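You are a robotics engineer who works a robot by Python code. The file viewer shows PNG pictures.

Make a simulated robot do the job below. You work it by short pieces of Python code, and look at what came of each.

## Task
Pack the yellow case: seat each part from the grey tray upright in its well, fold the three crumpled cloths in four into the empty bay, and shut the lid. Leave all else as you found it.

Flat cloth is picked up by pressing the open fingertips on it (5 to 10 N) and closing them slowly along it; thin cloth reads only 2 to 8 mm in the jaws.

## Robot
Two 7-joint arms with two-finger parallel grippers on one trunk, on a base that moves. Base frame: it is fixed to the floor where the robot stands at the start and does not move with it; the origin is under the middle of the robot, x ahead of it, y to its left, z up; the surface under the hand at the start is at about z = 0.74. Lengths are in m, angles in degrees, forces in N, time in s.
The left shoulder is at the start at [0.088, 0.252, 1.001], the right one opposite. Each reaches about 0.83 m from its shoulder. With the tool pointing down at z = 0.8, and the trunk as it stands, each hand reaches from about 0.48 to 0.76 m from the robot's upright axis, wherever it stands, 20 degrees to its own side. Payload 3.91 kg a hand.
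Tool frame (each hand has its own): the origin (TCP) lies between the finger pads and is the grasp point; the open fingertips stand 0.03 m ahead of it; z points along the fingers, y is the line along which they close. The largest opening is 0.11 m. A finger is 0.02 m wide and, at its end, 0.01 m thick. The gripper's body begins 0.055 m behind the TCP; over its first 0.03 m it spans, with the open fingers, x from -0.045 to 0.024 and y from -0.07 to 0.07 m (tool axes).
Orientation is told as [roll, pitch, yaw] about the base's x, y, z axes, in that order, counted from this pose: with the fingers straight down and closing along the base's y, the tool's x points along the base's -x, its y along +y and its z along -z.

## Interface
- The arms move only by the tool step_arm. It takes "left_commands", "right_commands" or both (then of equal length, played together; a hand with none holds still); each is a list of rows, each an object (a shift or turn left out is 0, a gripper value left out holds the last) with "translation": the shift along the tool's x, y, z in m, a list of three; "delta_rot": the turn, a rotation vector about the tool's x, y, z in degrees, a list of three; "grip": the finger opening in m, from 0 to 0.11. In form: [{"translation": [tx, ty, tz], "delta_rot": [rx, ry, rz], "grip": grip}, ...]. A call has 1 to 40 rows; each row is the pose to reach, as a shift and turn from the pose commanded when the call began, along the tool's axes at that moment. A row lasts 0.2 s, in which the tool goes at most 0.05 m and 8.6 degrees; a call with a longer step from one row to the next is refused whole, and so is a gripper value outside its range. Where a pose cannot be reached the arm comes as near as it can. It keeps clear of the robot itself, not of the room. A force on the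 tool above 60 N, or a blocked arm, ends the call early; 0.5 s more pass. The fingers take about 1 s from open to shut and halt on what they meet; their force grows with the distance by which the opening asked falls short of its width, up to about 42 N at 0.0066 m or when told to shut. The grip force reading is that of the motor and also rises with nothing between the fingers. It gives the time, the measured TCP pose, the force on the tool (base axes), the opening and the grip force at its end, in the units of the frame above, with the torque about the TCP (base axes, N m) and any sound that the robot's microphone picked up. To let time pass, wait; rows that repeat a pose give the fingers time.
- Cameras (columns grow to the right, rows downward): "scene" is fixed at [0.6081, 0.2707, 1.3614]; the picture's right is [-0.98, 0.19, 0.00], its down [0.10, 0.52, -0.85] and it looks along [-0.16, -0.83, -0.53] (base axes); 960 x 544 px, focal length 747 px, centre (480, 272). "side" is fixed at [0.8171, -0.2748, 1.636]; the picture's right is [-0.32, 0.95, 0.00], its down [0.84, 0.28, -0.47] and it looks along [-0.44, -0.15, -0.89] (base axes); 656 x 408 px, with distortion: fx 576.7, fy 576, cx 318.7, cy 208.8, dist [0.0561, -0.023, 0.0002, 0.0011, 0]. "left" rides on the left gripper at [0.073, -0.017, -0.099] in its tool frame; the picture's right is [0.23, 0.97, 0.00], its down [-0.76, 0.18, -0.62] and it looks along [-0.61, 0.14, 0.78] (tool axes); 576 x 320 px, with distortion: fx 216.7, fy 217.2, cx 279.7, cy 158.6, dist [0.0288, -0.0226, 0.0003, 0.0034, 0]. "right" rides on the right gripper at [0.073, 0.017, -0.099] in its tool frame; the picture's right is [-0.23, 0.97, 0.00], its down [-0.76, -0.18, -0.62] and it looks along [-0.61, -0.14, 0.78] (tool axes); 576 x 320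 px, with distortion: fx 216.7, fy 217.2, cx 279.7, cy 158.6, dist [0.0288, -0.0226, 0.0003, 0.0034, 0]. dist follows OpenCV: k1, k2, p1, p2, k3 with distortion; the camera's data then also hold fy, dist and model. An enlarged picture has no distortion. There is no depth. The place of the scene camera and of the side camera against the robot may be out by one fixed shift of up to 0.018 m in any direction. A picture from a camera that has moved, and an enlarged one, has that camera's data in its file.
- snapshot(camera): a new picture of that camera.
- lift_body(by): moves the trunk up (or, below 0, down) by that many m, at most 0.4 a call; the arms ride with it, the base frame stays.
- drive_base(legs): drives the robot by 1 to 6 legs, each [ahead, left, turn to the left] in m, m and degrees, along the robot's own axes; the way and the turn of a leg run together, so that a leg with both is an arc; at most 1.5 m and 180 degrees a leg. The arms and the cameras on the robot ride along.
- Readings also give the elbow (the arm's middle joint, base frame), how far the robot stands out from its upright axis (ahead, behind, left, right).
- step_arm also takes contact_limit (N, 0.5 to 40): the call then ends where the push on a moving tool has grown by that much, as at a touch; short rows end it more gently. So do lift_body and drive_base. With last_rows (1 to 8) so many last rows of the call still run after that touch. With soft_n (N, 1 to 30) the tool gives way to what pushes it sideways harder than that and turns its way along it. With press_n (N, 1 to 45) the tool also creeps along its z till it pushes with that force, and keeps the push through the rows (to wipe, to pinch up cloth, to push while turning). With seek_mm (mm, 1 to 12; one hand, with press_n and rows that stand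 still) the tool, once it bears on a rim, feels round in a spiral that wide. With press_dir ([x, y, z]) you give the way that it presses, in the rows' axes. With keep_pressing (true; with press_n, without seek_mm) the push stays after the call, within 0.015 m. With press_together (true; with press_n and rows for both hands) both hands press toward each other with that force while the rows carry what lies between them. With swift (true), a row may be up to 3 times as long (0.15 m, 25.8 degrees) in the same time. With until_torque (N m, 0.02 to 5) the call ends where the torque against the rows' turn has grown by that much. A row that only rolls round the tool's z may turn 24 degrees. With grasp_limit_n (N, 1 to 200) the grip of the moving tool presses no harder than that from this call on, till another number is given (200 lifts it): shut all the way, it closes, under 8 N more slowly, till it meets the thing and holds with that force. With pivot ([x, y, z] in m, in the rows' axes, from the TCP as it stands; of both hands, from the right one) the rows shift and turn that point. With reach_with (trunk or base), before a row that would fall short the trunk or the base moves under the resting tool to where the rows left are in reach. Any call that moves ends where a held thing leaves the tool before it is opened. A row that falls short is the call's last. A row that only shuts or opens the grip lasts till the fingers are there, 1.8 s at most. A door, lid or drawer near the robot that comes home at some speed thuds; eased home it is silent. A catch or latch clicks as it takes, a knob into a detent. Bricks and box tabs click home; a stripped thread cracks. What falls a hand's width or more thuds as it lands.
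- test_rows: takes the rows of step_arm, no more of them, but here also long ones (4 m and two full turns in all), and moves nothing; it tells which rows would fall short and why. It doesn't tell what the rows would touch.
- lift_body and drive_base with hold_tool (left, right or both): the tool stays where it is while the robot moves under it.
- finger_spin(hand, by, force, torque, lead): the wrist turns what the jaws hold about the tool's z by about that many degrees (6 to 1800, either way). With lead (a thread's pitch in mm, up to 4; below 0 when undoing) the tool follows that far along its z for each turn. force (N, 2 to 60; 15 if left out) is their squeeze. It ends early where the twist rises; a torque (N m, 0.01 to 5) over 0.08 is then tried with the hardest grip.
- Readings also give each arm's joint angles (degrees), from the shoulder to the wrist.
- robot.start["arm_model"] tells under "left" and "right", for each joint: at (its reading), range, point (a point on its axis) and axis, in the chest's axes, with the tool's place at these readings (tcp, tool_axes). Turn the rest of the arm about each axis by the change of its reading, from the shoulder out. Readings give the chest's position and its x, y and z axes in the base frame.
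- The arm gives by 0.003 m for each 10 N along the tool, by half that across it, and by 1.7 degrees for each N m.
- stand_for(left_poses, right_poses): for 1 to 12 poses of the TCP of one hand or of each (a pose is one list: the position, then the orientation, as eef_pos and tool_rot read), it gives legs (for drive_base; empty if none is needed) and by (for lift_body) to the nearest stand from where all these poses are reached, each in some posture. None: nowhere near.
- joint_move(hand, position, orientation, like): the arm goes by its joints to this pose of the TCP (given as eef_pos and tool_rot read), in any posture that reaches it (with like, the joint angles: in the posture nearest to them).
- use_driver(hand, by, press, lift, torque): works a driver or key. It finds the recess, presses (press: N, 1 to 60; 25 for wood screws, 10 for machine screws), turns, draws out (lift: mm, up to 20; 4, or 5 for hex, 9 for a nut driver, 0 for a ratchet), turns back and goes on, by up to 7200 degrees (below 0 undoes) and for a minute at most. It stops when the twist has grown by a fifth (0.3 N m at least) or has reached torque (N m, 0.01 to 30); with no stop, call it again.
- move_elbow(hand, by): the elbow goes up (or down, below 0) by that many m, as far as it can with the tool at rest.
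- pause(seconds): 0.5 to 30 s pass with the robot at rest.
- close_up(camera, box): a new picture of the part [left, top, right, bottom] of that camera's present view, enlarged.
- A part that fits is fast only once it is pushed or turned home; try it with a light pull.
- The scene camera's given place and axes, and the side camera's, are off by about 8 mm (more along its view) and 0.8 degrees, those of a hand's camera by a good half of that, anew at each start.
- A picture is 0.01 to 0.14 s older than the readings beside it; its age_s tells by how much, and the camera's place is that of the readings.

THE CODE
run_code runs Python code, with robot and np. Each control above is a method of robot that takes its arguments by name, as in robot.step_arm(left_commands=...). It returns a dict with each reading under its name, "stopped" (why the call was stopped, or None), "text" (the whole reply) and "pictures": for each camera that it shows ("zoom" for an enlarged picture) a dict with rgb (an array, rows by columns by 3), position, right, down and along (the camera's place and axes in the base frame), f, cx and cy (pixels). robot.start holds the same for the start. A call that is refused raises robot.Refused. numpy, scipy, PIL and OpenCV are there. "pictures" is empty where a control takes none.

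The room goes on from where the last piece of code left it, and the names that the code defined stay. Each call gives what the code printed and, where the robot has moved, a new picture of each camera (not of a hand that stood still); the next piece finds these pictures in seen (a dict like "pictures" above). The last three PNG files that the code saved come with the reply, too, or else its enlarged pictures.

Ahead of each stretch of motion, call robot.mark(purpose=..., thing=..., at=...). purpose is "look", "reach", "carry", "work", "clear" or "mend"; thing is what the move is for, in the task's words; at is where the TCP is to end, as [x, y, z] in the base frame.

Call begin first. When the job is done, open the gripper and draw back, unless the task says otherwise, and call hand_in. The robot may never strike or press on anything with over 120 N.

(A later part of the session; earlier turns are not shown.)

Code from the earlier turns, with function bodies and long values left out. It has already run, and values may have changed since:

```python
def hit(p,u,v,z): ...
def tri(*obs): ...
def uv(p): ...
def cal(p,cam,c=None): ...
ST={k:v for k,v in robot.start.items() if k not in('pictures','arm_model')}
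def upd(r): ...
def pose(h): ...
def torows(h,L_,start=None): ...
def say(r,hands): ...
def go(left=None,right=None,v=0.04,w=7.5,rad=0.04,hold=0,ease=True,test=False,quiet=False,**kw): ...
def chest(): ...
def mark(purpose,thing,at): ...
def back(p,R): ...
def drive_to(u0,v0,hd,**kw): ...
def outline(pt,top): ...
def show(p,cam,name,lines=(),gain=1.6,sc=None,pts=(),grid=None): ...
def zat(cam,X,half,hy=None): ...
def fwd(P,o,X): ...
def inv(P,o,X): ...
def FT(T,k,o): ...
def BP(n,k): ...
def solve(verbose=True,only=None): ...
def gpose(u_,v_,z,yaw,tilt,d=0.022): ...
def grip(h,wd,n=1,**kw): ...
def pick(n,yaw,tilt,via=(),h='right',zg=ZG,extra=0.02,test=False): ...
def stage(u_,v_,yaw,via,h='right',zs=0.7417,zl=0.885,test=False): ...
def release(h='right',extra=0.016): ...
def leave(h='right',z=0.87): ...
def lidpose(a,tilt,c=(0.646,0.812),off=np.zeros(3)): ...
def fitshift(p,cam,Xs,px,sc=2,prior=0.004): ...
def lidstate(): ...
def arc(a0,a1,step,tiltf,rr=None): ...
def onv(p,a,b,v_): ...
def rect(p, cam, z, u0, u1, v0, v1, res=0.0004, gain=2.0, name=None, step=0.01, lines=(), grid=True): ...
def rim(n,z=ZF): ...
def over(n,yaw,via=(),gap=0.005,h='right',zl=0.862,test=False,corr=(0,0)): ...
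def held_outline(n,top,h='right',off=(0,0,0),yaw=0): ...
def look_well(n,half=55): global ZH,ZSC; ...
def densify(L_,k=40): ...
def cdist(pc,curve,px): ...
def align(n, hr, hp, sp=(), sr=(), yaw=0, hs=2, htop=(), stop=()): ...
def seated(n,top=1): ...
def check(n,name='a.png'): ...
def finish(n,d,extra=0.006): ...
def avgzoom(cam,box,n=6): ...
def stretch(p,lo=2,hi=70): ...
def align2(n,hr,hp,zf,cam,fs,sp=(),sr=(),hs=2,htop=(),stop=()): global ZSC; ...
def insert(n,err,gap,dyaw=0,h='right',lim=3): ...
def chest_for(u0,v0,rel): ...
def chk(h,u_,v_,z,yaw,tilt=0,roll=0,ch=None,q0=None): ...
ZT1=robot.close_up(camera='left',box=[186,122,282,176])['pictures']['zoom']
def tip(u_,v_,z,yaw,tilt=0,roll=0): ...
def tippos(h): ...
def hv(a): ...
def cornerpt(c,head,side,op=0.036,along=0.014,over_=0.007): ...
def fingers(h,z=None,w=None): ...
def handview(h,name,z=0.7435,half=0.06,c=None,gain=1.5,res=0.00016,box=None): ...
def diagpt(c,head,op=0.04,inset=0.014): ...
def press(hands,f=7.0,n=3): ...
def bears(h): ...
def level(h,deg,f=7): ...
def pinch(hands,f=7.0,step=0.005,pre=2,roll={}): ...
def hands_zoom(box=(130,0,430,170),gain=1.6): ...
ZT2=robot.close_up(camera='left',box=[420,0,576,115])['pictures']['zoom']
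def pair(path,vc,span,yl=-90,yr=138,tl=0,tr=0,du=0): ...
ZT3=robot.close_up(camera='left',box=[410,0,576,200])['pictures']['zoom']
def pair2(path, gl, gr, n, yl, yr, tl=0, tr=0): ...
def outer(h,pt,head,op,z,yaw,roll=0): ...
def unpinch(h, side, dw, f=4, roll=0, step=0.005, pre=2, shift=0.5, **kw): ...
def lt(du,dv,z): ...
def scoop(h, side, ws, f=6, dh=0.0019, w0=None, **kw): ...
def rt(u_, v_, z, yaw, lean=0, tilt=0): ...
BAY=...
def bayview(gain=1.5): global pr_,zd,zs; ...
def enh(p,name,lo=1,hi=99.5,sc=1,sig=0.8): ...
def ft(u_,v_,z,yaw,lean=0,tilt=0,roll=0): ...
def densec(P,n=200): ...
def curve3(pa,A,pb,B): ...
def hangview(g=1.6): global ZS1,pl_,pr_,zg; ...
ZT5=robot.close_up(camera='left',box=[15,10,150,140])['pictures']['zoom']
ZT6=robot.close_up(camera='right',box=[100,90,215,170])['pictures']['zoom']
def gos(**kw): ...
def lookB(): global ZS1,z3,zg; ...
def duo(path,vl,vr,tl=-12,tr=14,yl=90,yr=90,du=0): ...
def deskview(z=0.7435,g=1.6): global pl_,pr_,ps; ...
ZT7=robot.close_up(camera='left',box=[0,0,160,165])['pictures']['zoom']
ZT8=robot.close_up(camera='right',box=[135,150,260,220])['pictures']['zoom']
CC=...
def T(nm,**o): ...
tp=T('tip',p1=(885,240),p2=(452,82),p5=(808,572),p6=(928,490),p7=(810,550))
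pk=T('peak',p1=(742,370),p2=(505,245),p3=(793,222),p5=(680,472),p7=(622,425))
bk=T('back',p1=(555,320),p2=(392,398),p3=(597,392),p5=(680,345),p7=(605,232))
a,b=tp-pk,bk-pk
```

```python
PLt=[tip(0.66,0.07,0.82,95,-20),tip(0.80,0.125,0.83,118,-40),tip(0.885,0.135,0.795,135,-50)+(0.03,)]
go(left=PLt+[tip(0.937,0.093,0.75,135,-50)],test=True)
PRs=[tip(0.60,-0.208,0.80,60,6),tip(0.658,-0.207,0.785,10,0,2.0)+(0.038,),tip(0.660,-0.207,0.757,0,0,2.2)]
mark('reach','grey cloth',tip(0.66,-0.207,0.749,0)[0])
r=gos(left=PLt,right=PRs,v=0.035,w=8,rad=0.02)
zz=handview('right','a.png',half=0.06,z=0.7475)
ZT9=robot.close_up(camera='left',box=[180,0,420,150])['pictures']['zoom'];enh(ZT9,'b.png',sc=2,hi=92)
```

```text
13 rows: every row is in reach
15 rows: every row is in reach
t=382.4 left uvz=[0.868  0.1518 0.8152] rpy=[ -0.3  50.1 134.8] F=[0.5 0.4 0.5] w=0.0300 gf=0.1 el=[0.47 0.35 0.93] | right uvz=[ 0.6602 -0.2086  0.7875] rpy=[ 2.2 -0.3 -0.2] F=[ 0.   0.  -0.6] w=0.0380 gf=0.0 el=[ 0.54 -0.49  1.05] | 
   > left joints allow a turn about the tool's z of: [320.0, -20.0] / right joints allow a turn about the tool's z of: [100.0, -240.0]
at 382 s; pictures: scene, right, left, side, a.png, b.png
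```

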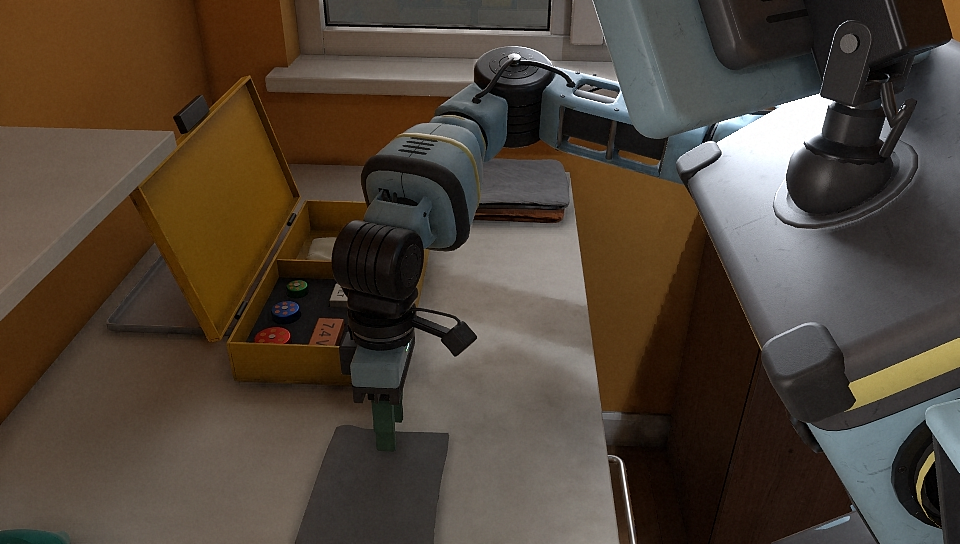

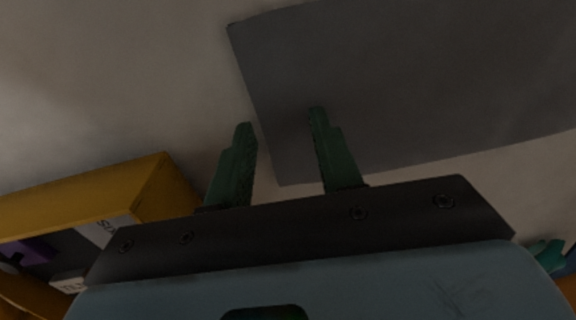

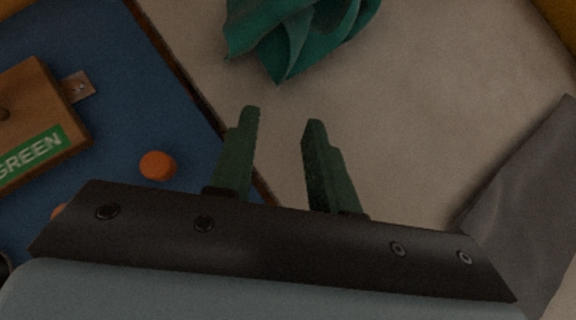

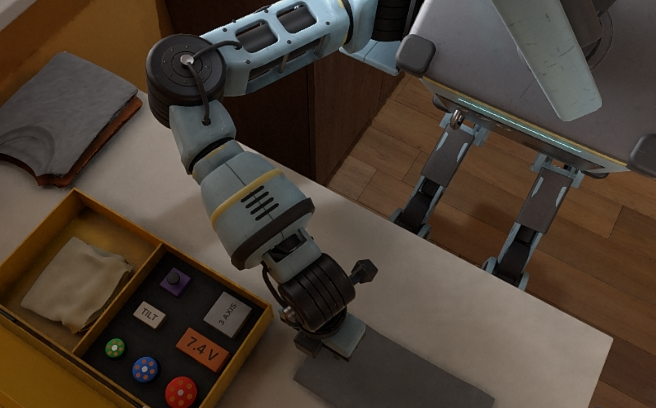

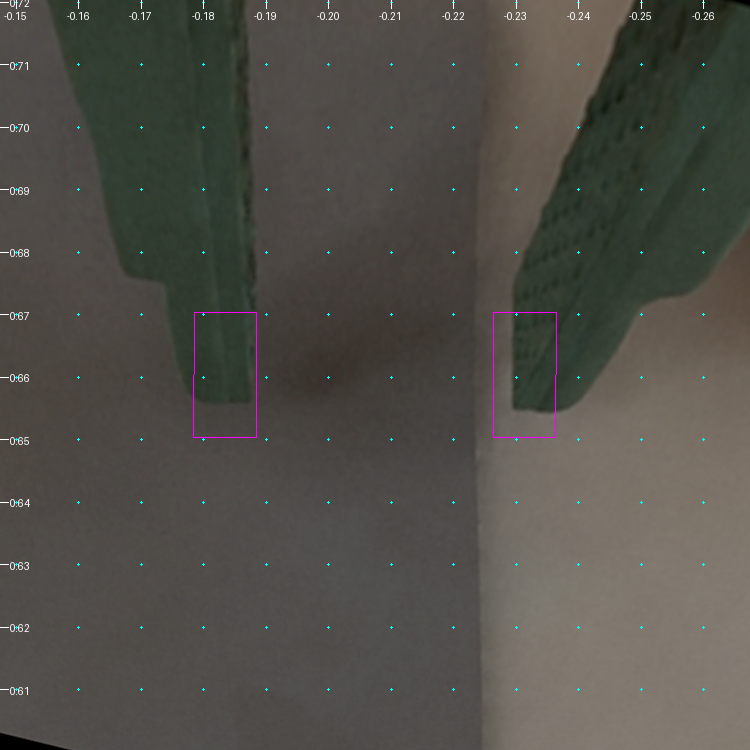

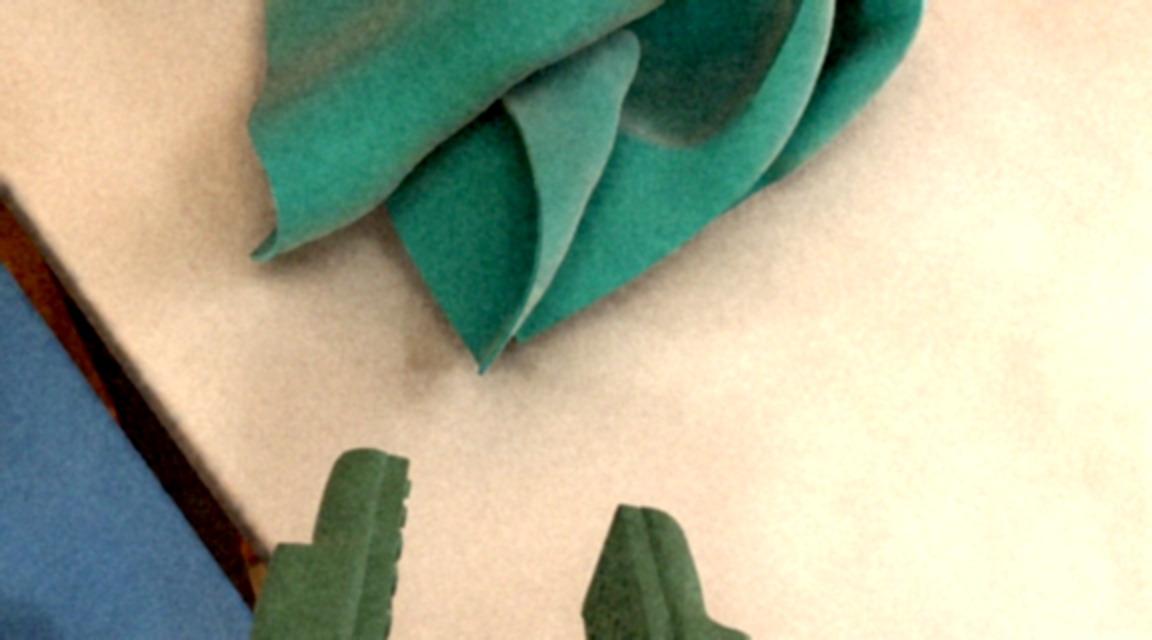

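```python
mark('work','grey cloth',tip(0.66,-0.207,0.748,0)[0])
r=go(right=[tip(0.660,-0.2075,0.7498,0,0,2.2)],v=0.01,quiet=True)
press(['right'],6)
```

```text
t=383.9 right uvz=[ 0.6597 -0.2083  0.7752] rpy=[ 2.1 -0.4 -0. ] F=[-0.7 -0.7  6. ] w=0.0380 gf=0.2 el=[ 0.54 -0.49  1.05] | 
   > right joints allow a turn about the tool's z of: [100.0, -240.0]
right tip z 0.7452208787744814 F tool [ 0.6 -0.4 -6. ] bears at y -0.0277
at 384 s; pictures: scene, right, side
```

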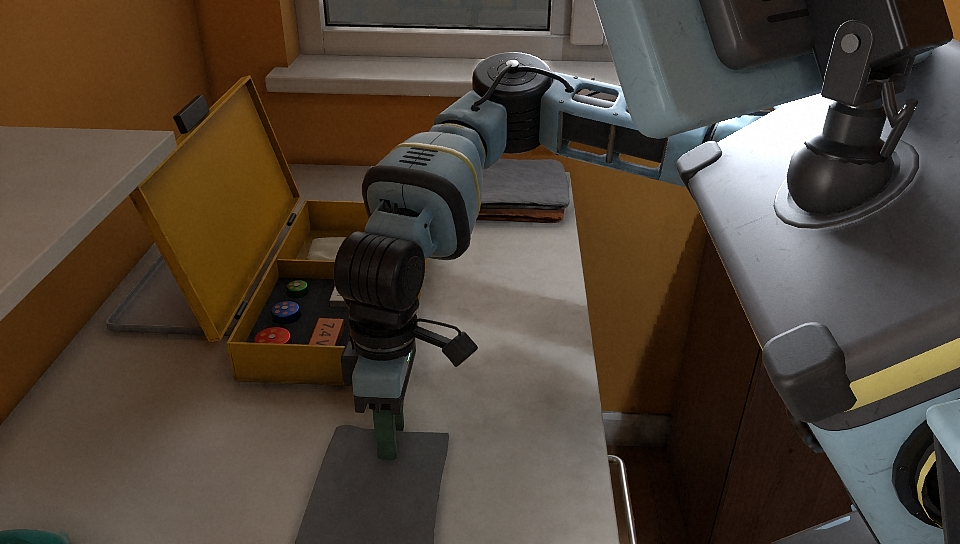

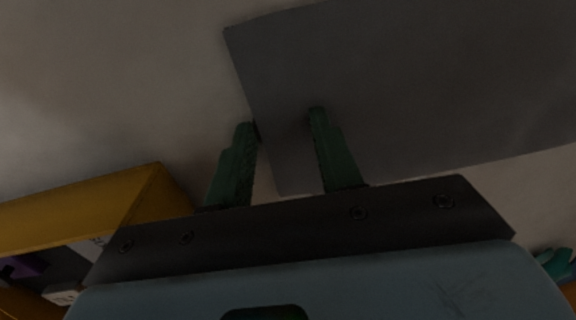

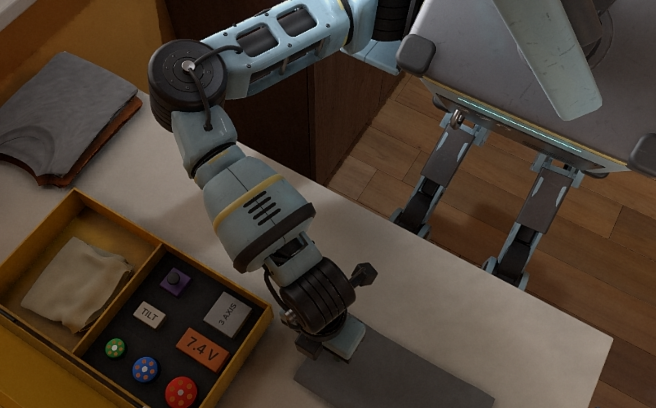

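```python
level('right',1.4,f=6)
b=bears('right')[0]
if abs(b)<0.018:
    r=scoop('right',-1,[0.034,0.030,0.026,0.022,0.018])
zr=robot.close_up(camera='right',box=[190,10,400,200])['pictures']['zoom'];show(zr,'right','a.png',gain=1.9)
zg=robot.close_up(camera='scene',box=[310,400,470,490])['pictures']['zoom'];show(zg,'scene','b.png',gain=1.8)
```

```text
t=384.7 right uvz=[ 0.66   -0.2076  0.7748] rpy=[ 0.9  0.1 -0.2] F=[-0.9 -1.1  6.1] w=0.0376 gf=0.1 el=[ 0.54 -0.48  1.05] | 
   > right joints allow a turn about the tool's z of: [100.0, -240.0]
tip [ 0.6599 -0.2071  0.7448] bears (np.float64(0.008944114227695716), np.float64(-6.115327420571178))
t=386.1 right uvz=[ 0.6602 -0.1987  0.775 ] rpy=[ 2.3 -0.2  0.1] F=[-0.5 -1.6  5.5] w=0.0167 gf=0.1 el=[ 0.54 -0.48  1.05] | 
   > right joints allow a turn about the tool's z of: [100.0, -240.0]
tip [ 0.6603 -0.1975  0.745 ] bears (np.float64(0.011143658979570743), np.float64(-5.562847114191192))
at 386 s; pictures: scene, right, side, a.png, b.png
```

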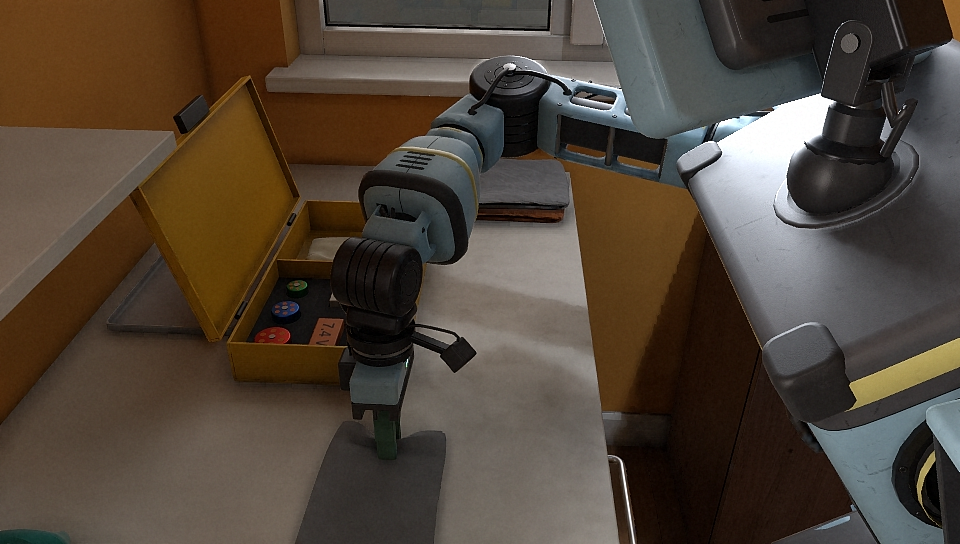

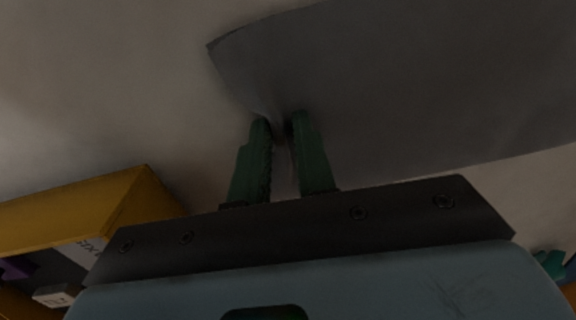

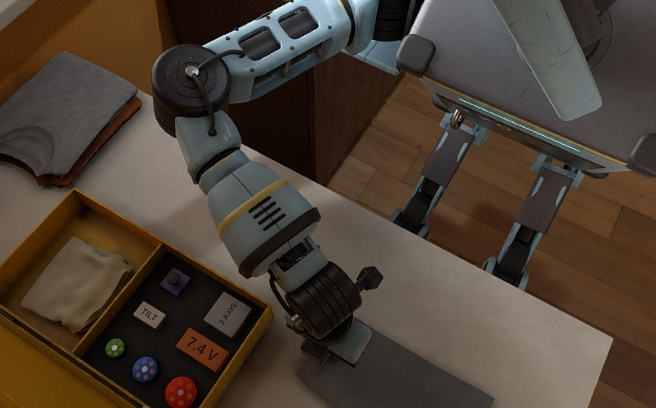

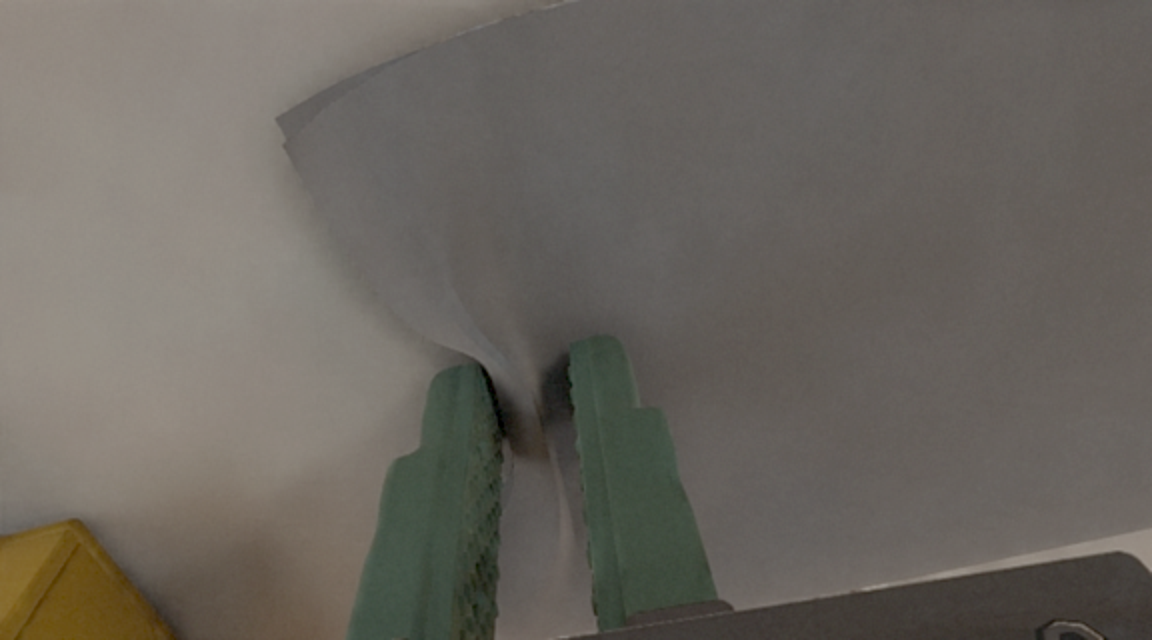

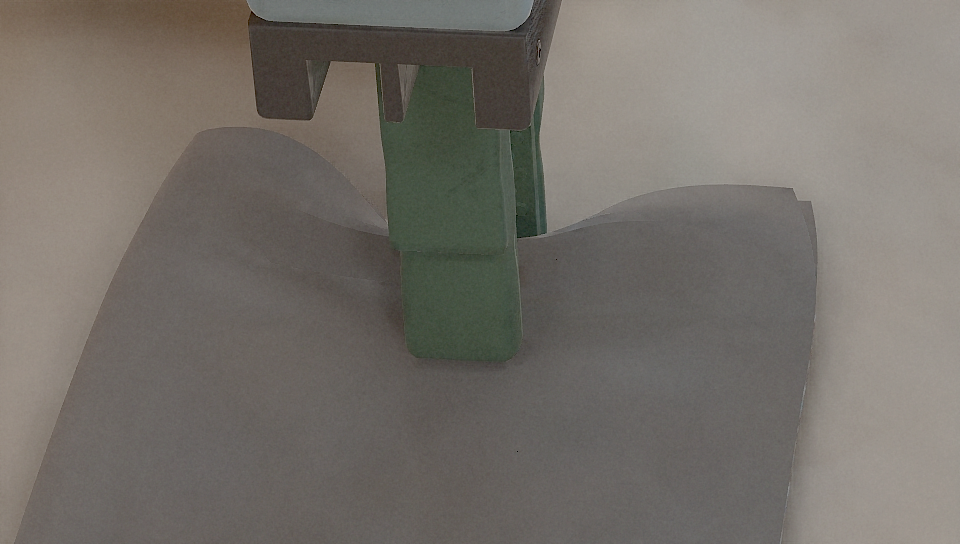

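```python
r=scoop('right',-1,[0.012,0.0,0.0],f=5)
assert ST['right_gripper_width']>0.0037
t0=tippos('right')
P=[tip(t0[0],t0[1]+0.01,0.80,0),tip(0.66,-0.12,0.93,3),rt(0.665,-0.14,1.05,15,5),rt(0.69,-0.25,1.09,42,10),rt(0.775,-0.48,1.085,80,18),rt(0.822,-0.592,1.06,90,20),rt(0.824,-0.594,1.035,90,20)]
mark('carry','grey cloth',P[-1][0])
r=gos(right=P,v=[0.03,0.035,0.035,0.03,0.03,0.02,0.012],w=5.5)
r=upd(robot.pause(seconds=0.8))
zs=robot.close_up(camera='scene',box=[240,60,520,300])['pictures']['zoom'];show(zs,'scene','a.png',lines=BAY,gain=1.5)
zd=robot.close_up(camera='side',box=[0,150,240,380])['pictures']['zoom'];show(zd,'side','b.png',lines=BAY,gain=1.5)
pr_=robot.snapshot(camera='right')['pictures']['right'];show(pr_,'right','c.png',lines=BAY)
```

```text
t=386.9 right uvz=[ 0.6604 -0.1931  0.7751] rpy=[ 3.4 -0.1  0.1] F=[ 0.2 -1.8  5. ] w=0.0053 gf=19.6 el=[ 0.54 -0.48  1.04] | 
   > right joints allow a turn about the tool's z of: [100.0, -240.0]
tip [ 0.6605 -0.1913  0.7452] bears (np.float64(0.01265666733740877), np.float64(-5.0976154946577195))
32 rows: every row is in reach
t=393.6 right uvz=[ 0.8141 -0.5932  1.0617] rpy=[-19.7   0.2  89.9] F=[ 0.2  0.  -0.9] w=0.0042 gf=41.6 el=[ 0.47 -0.57  1.12] | 
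   > right joints allow a turn about the tool's z of: [260.0, -80.0]
at 395 s; pictures: scene, right, side, a.png, b.png, c.png
```

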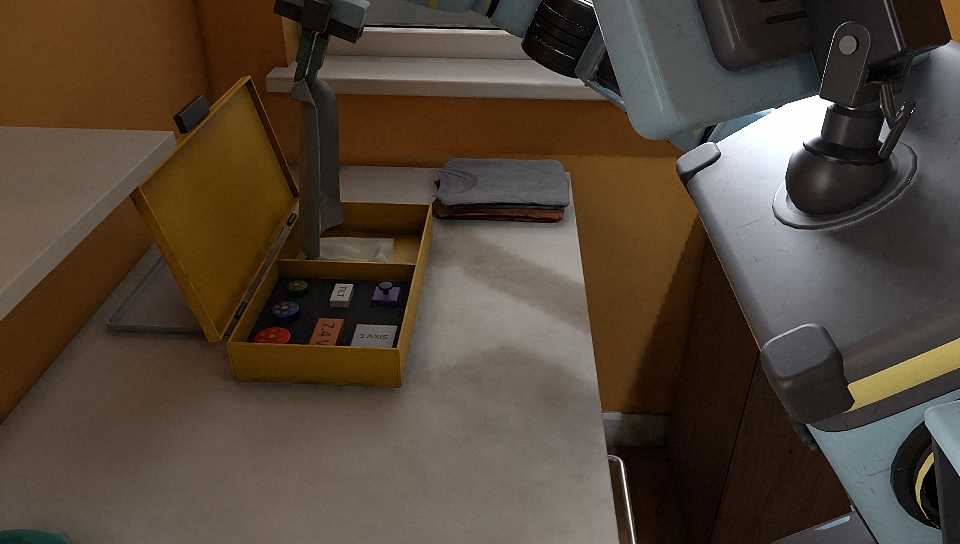

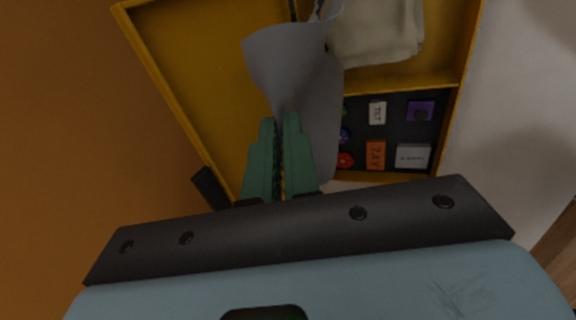

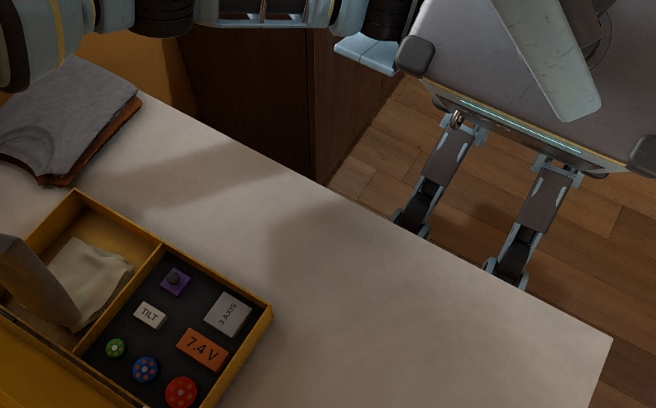

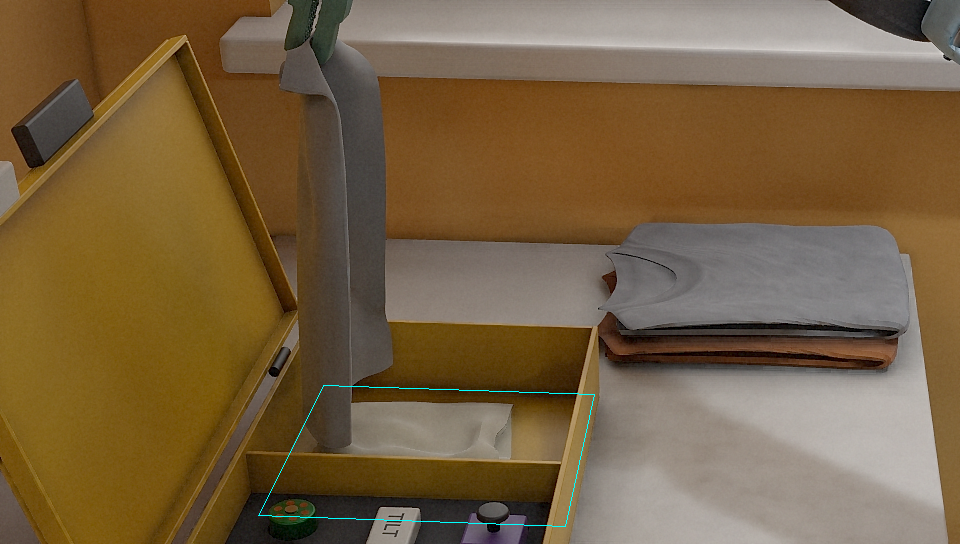

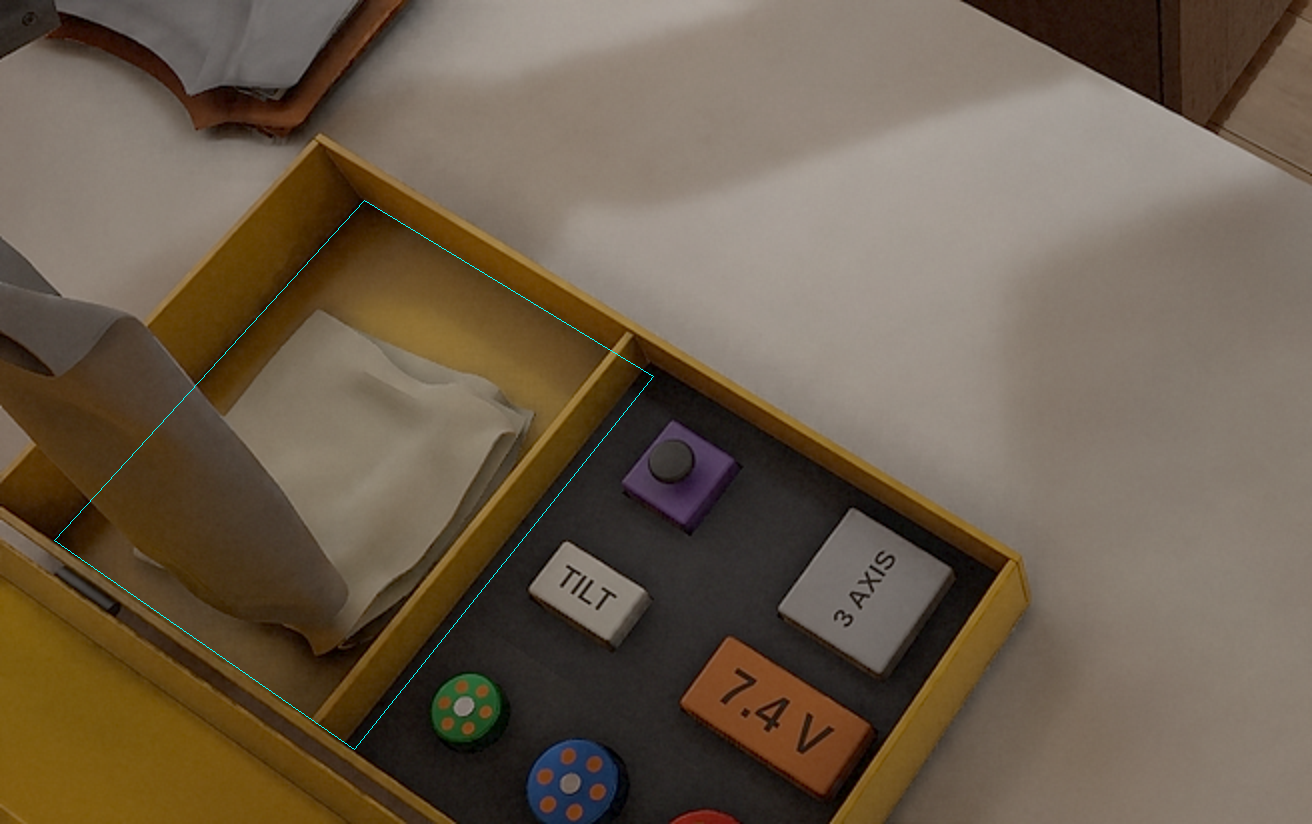

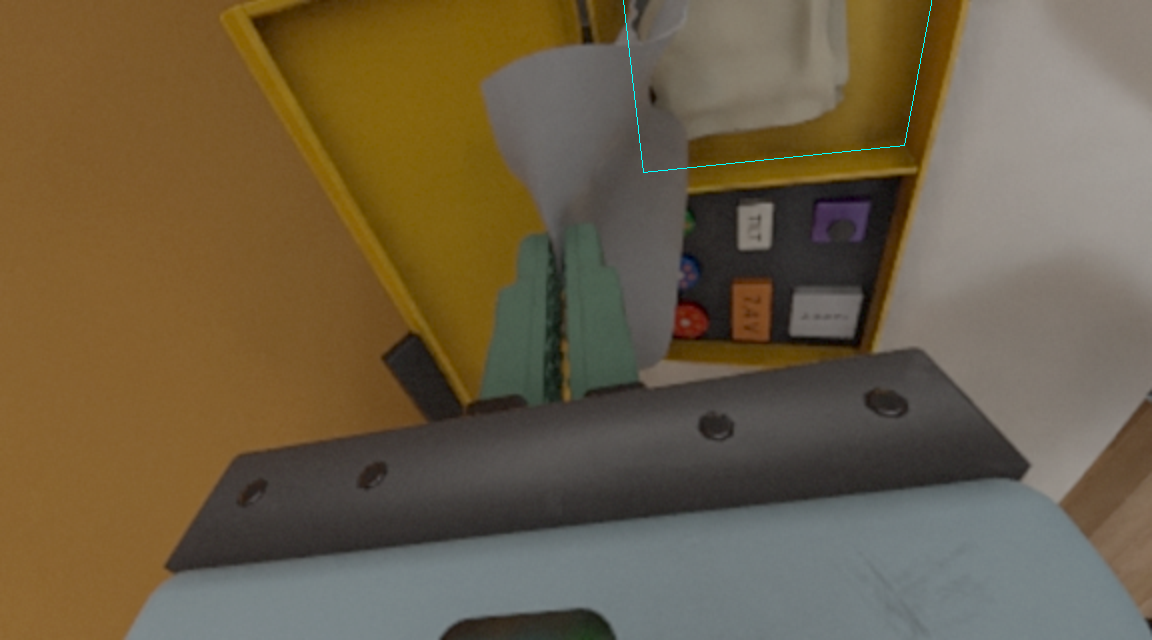

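```python
c1=cal(zs,'scene');c2=cal(zd,'side')
print(uv(tri((c1,347,445),(c2,345/2,603/2))[0]))
VB=-0.592
P=[rt(0.832,VB,1.008,90,20),rt(0.817,VB,0.997,90,18),rt(0.75,VB,0.98,90,12),rt(0.69,VB,0.932,90,5),rt(0.686,VB,0.868,90,0)]
mark('work','grey cloth',P[-1][0])
r=gos(right=P,v=0.02,w=5,rad=0.03)
bayview()
```

```text
[ 0.8162 -0.5369  0.7813]
14 rows: every row is in reach
t=398.1 right uvz=[ 0.686  -0.5923  0.8976] rpy=[-0.3 -0.3 89.9] F=[ 0.  -0.1 -0.7] w=0.0038 gf=42.2 el=[ 0.39 -0.66  1.05] | 
   > right joints allow a turn about the tool's z of: [240.0, -100.0]
at 398 s; pictures: scene, right, side, a.png, b.png, c.png
```

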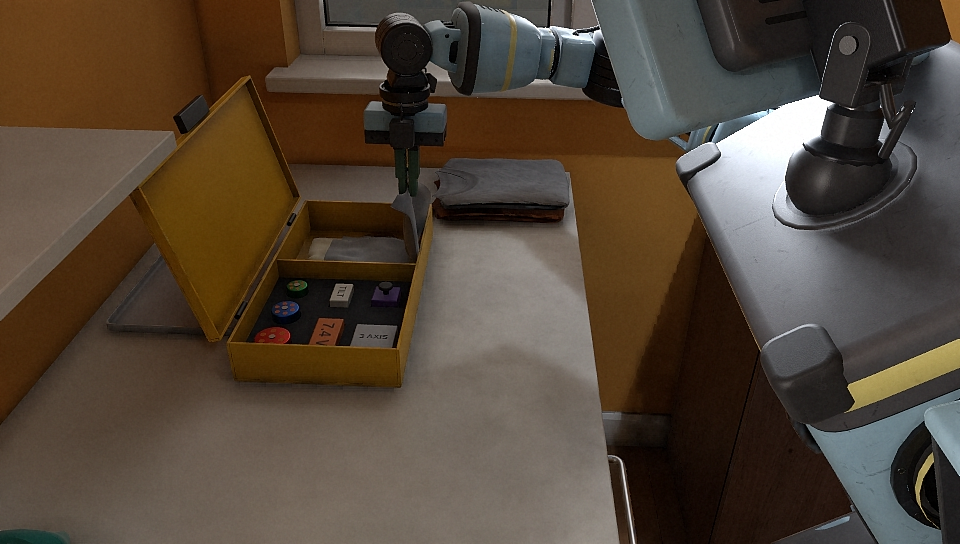

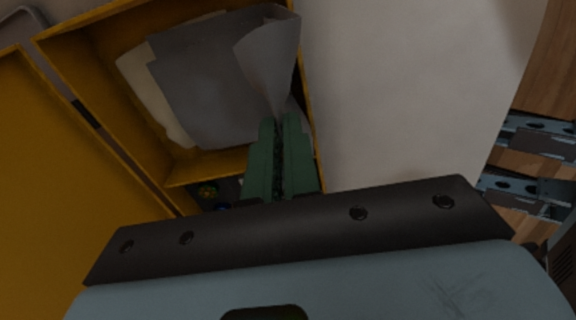

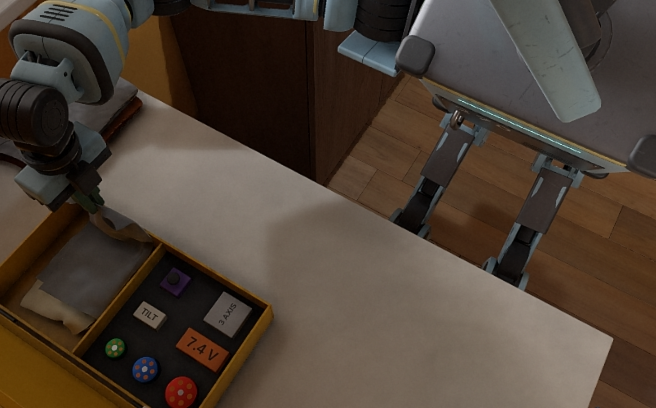

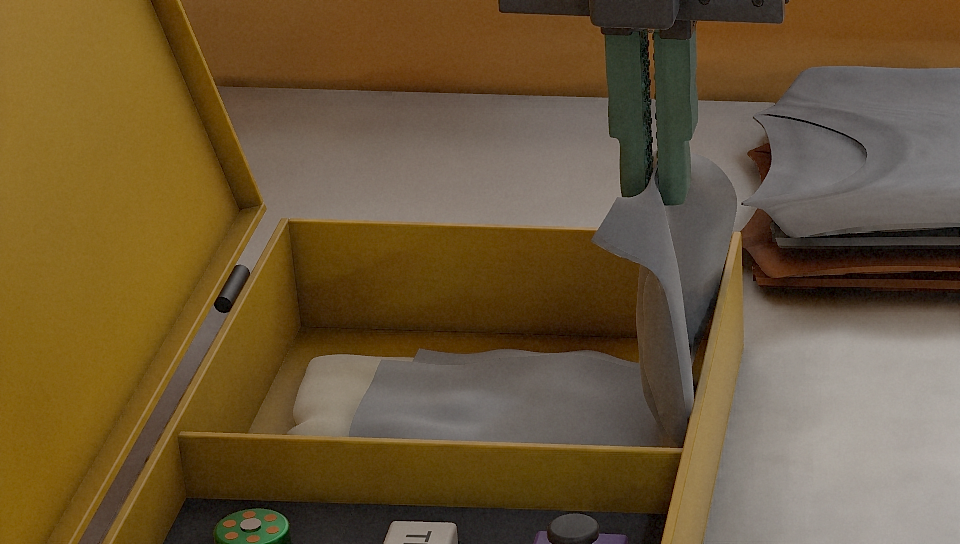

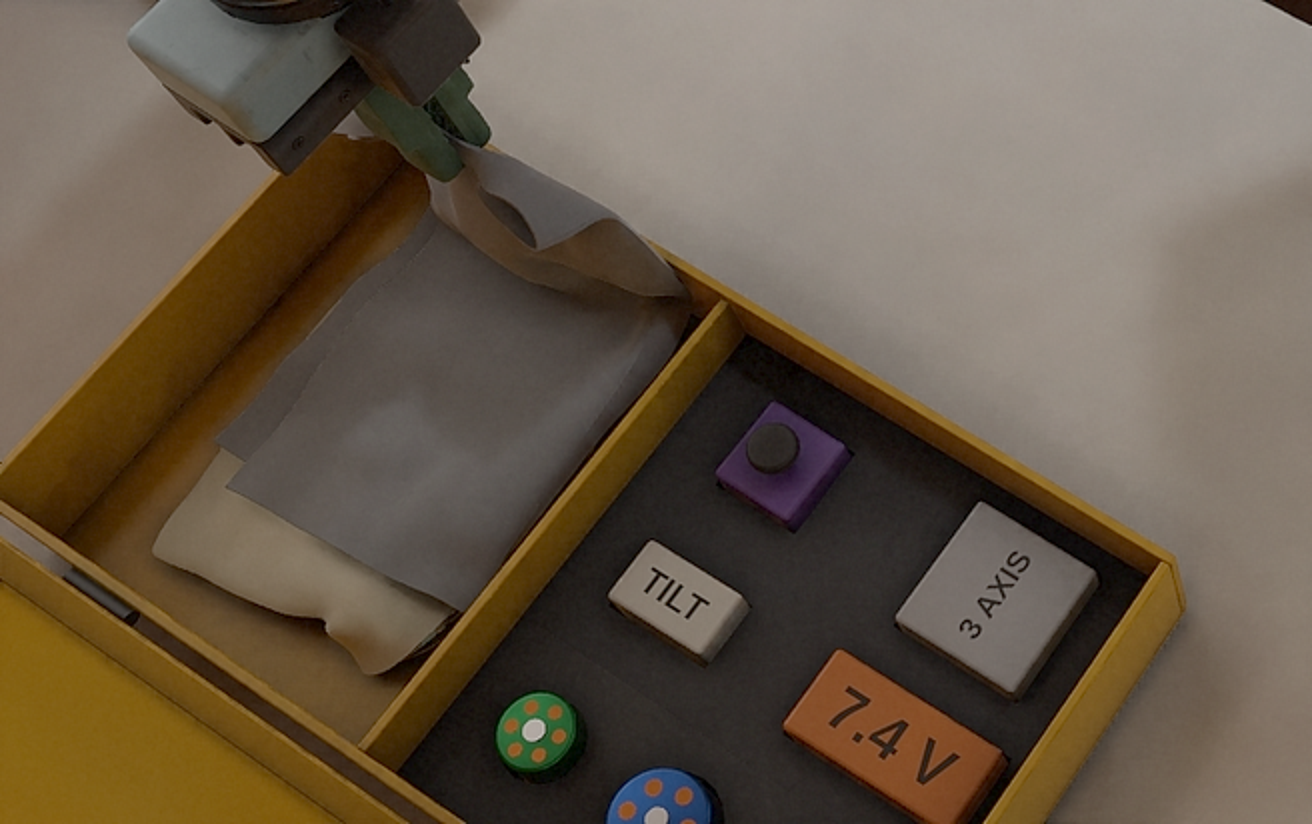

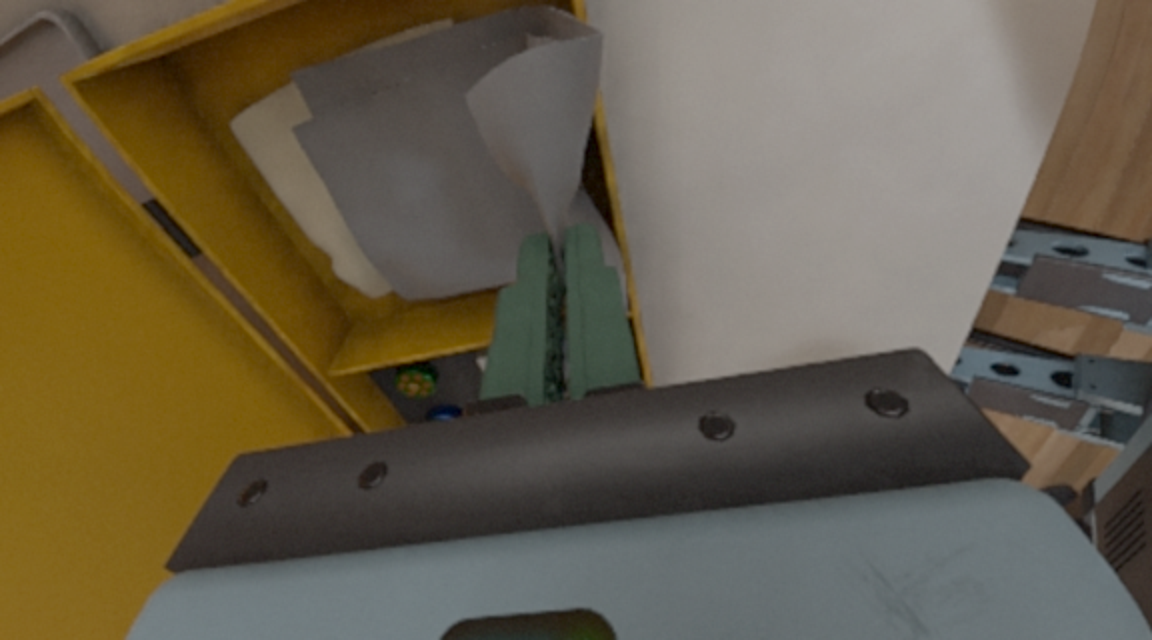

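```python
c2=cal(zd,'side')
for b in[(217,440),(226,487),(330,545),(458,612)]: print(uv(hit(c2,b[0]/2,b[1]/2,0.762)))
r=gos(right=[rt(0.715,VB,0.858,90,0),rt(0.755,VB,0.832,90,0),rt(0.779,VB,0.797,90,2)],v=0.02,w=5,rad=0.03)
bayview()
```

```text
[ 0.8053 -0.6499  0.762 ]
[ 0.8175 -0.6332  0.762 ]
[ 0.814  -0.5833  0.762 ]
[ 0.8085 -0.5245  0.762 ]
8 rows: every row is in reach
t=400.4 right uvz=[ 0.7784 -0.5915  0.8273] rpy=[-1.9  0.1 90.2] F=[ 0.   0.  -0.8] w=0.0038 gf=42.0 el=[ 0.46 -0.6   1.02] | 
   > right joints allow a turn about the tool's z of: [250.0, -90.0]
at 400 s; pictures: scene, right, side, a.png, b.png, c.png
```

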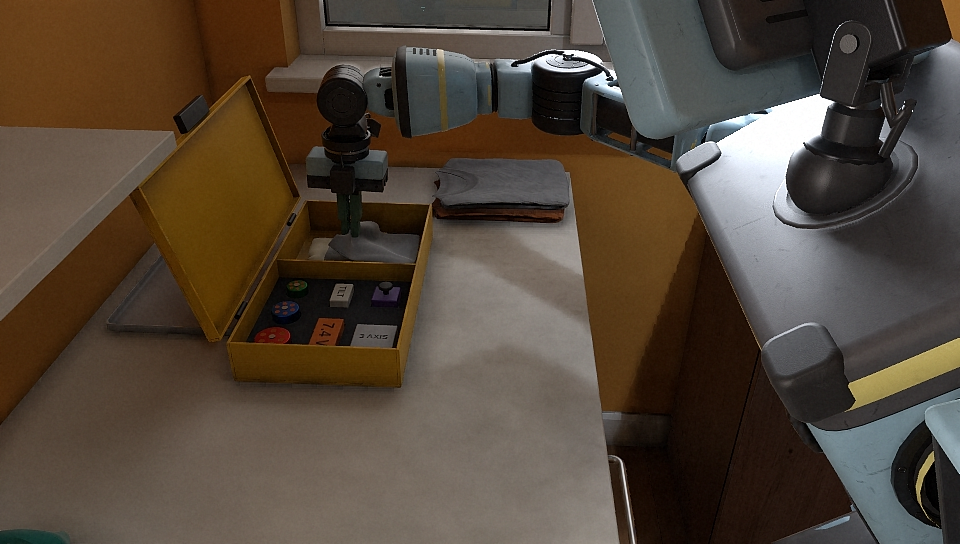

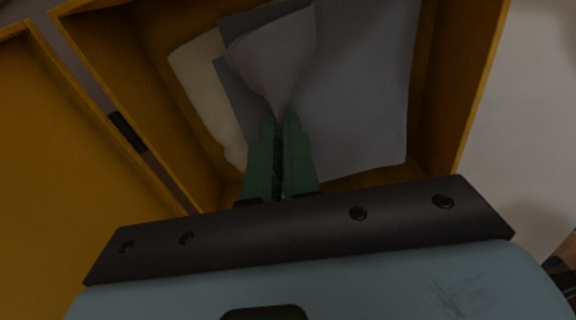

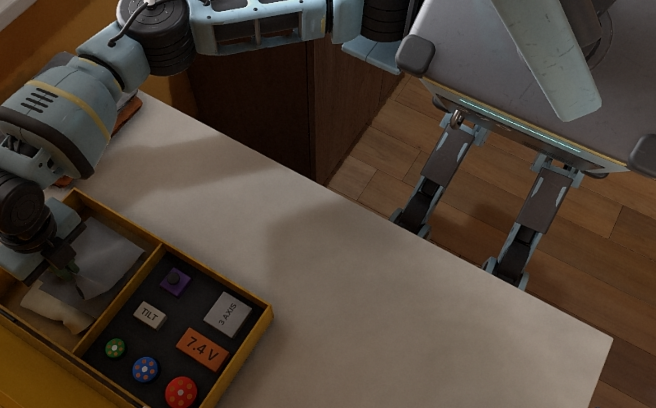

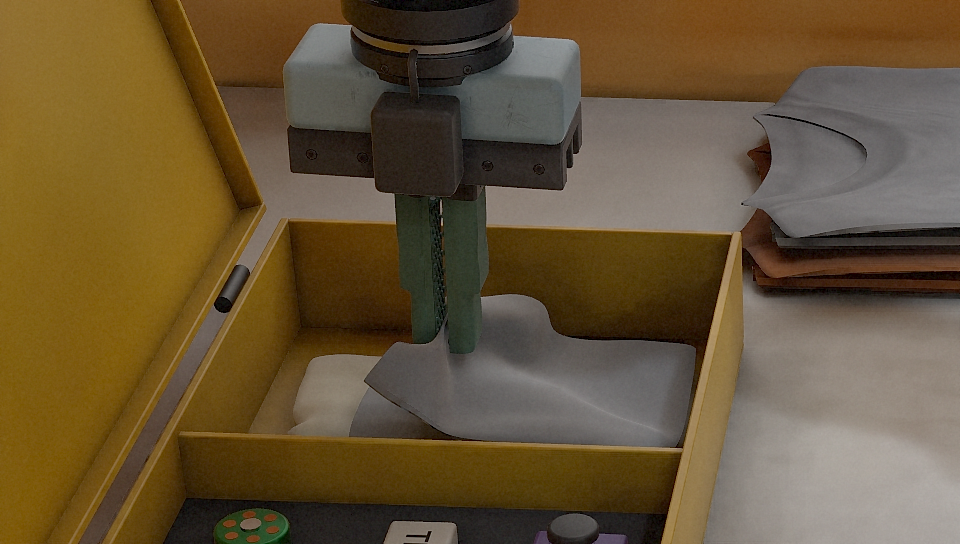

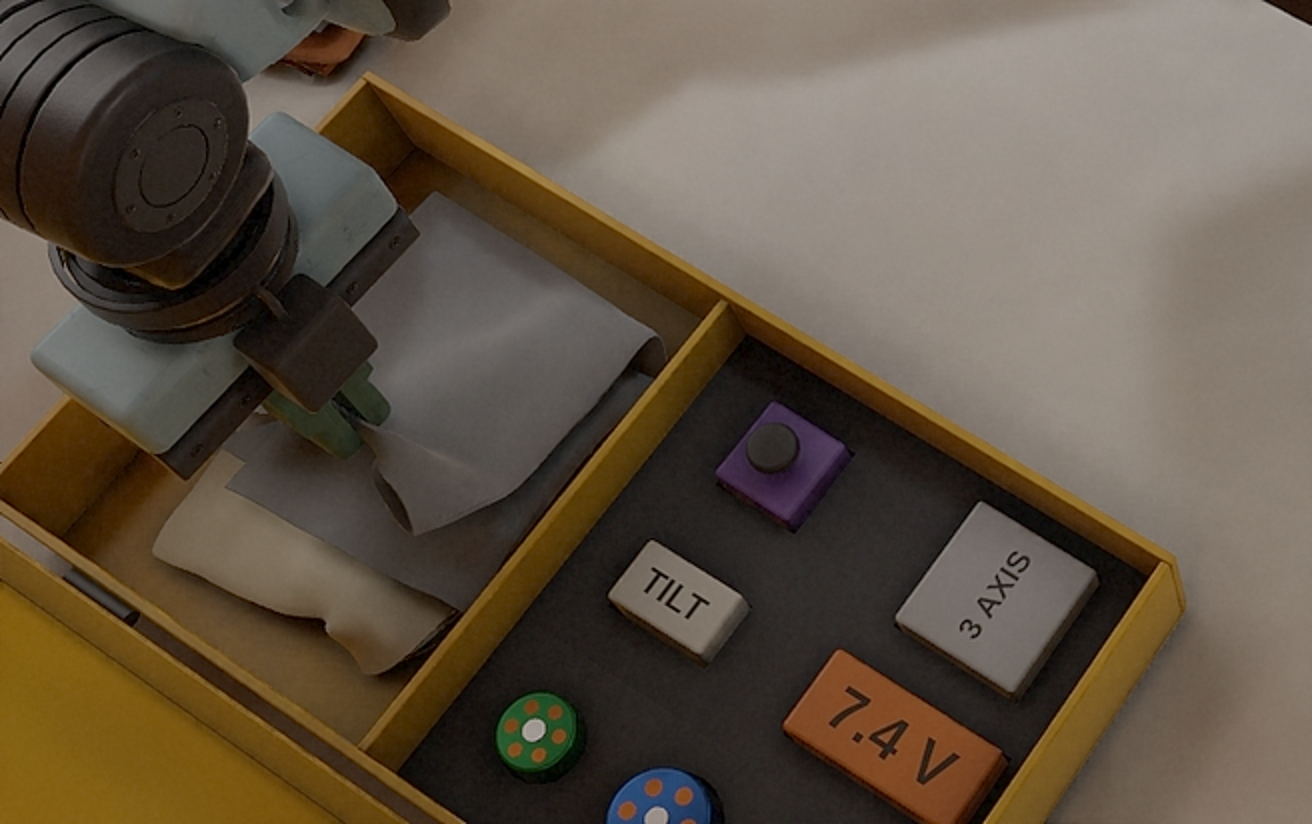

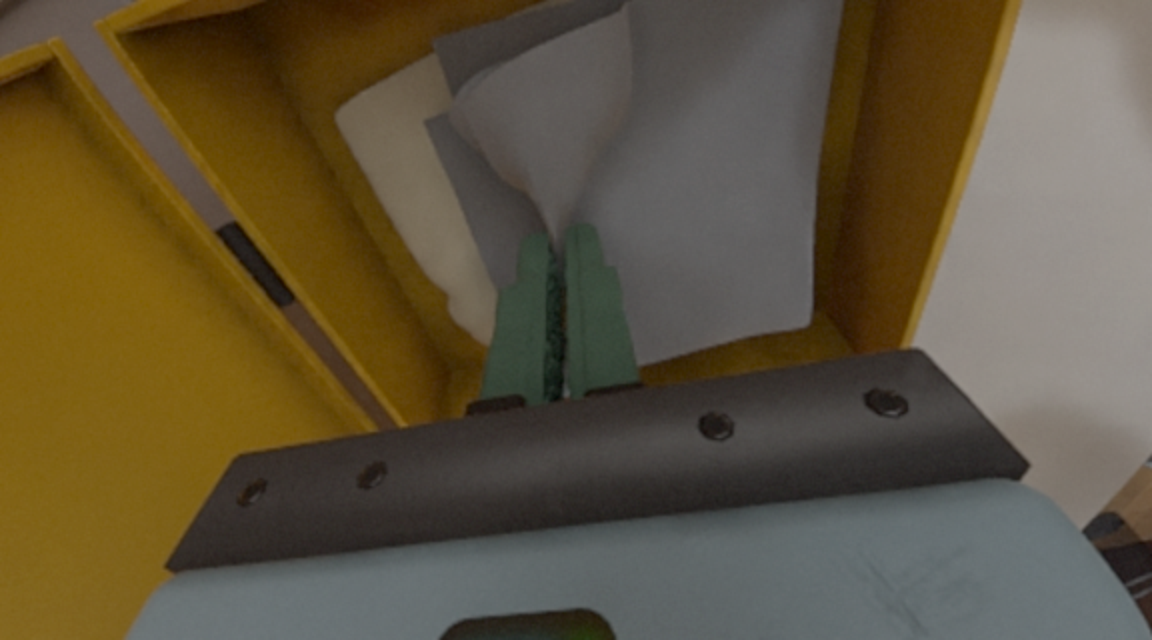

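```python
r=go(right=[rt(0.785,VB+0.002,0.782,90,2),rt(0.786,VB+0.002,0.771,90,2)],v=0.012,w=5,rad=0.01,quiet=True)
mark('clear','grey cloth',rt(0.79,VB,0.81,90,2)[0])
r=go(right=[rt(0.793,VB+0.002,0.772,90,2)+(0.03,)],v=0.004,ease=False,quiet=True)
r=go(right=[rt(0.791,VB+0.002,0.808,90,2)],v=0.02)
bayview()
```

```text
t=403.3 right uvz=[ 0.7898 -0.5906  0.8382] rpy=[-2.4  0.1 90.2] F=[ 0.2  0.  -1.1] w=0.0300 gf=0.1 el=[ 0.47 -0.59  1.03] | 
   > right joints allow a turn about the tool's z of: [250.0, -80.0]
at 403 s; pictures: scene, right, side, a.png, b.png, c.png
```

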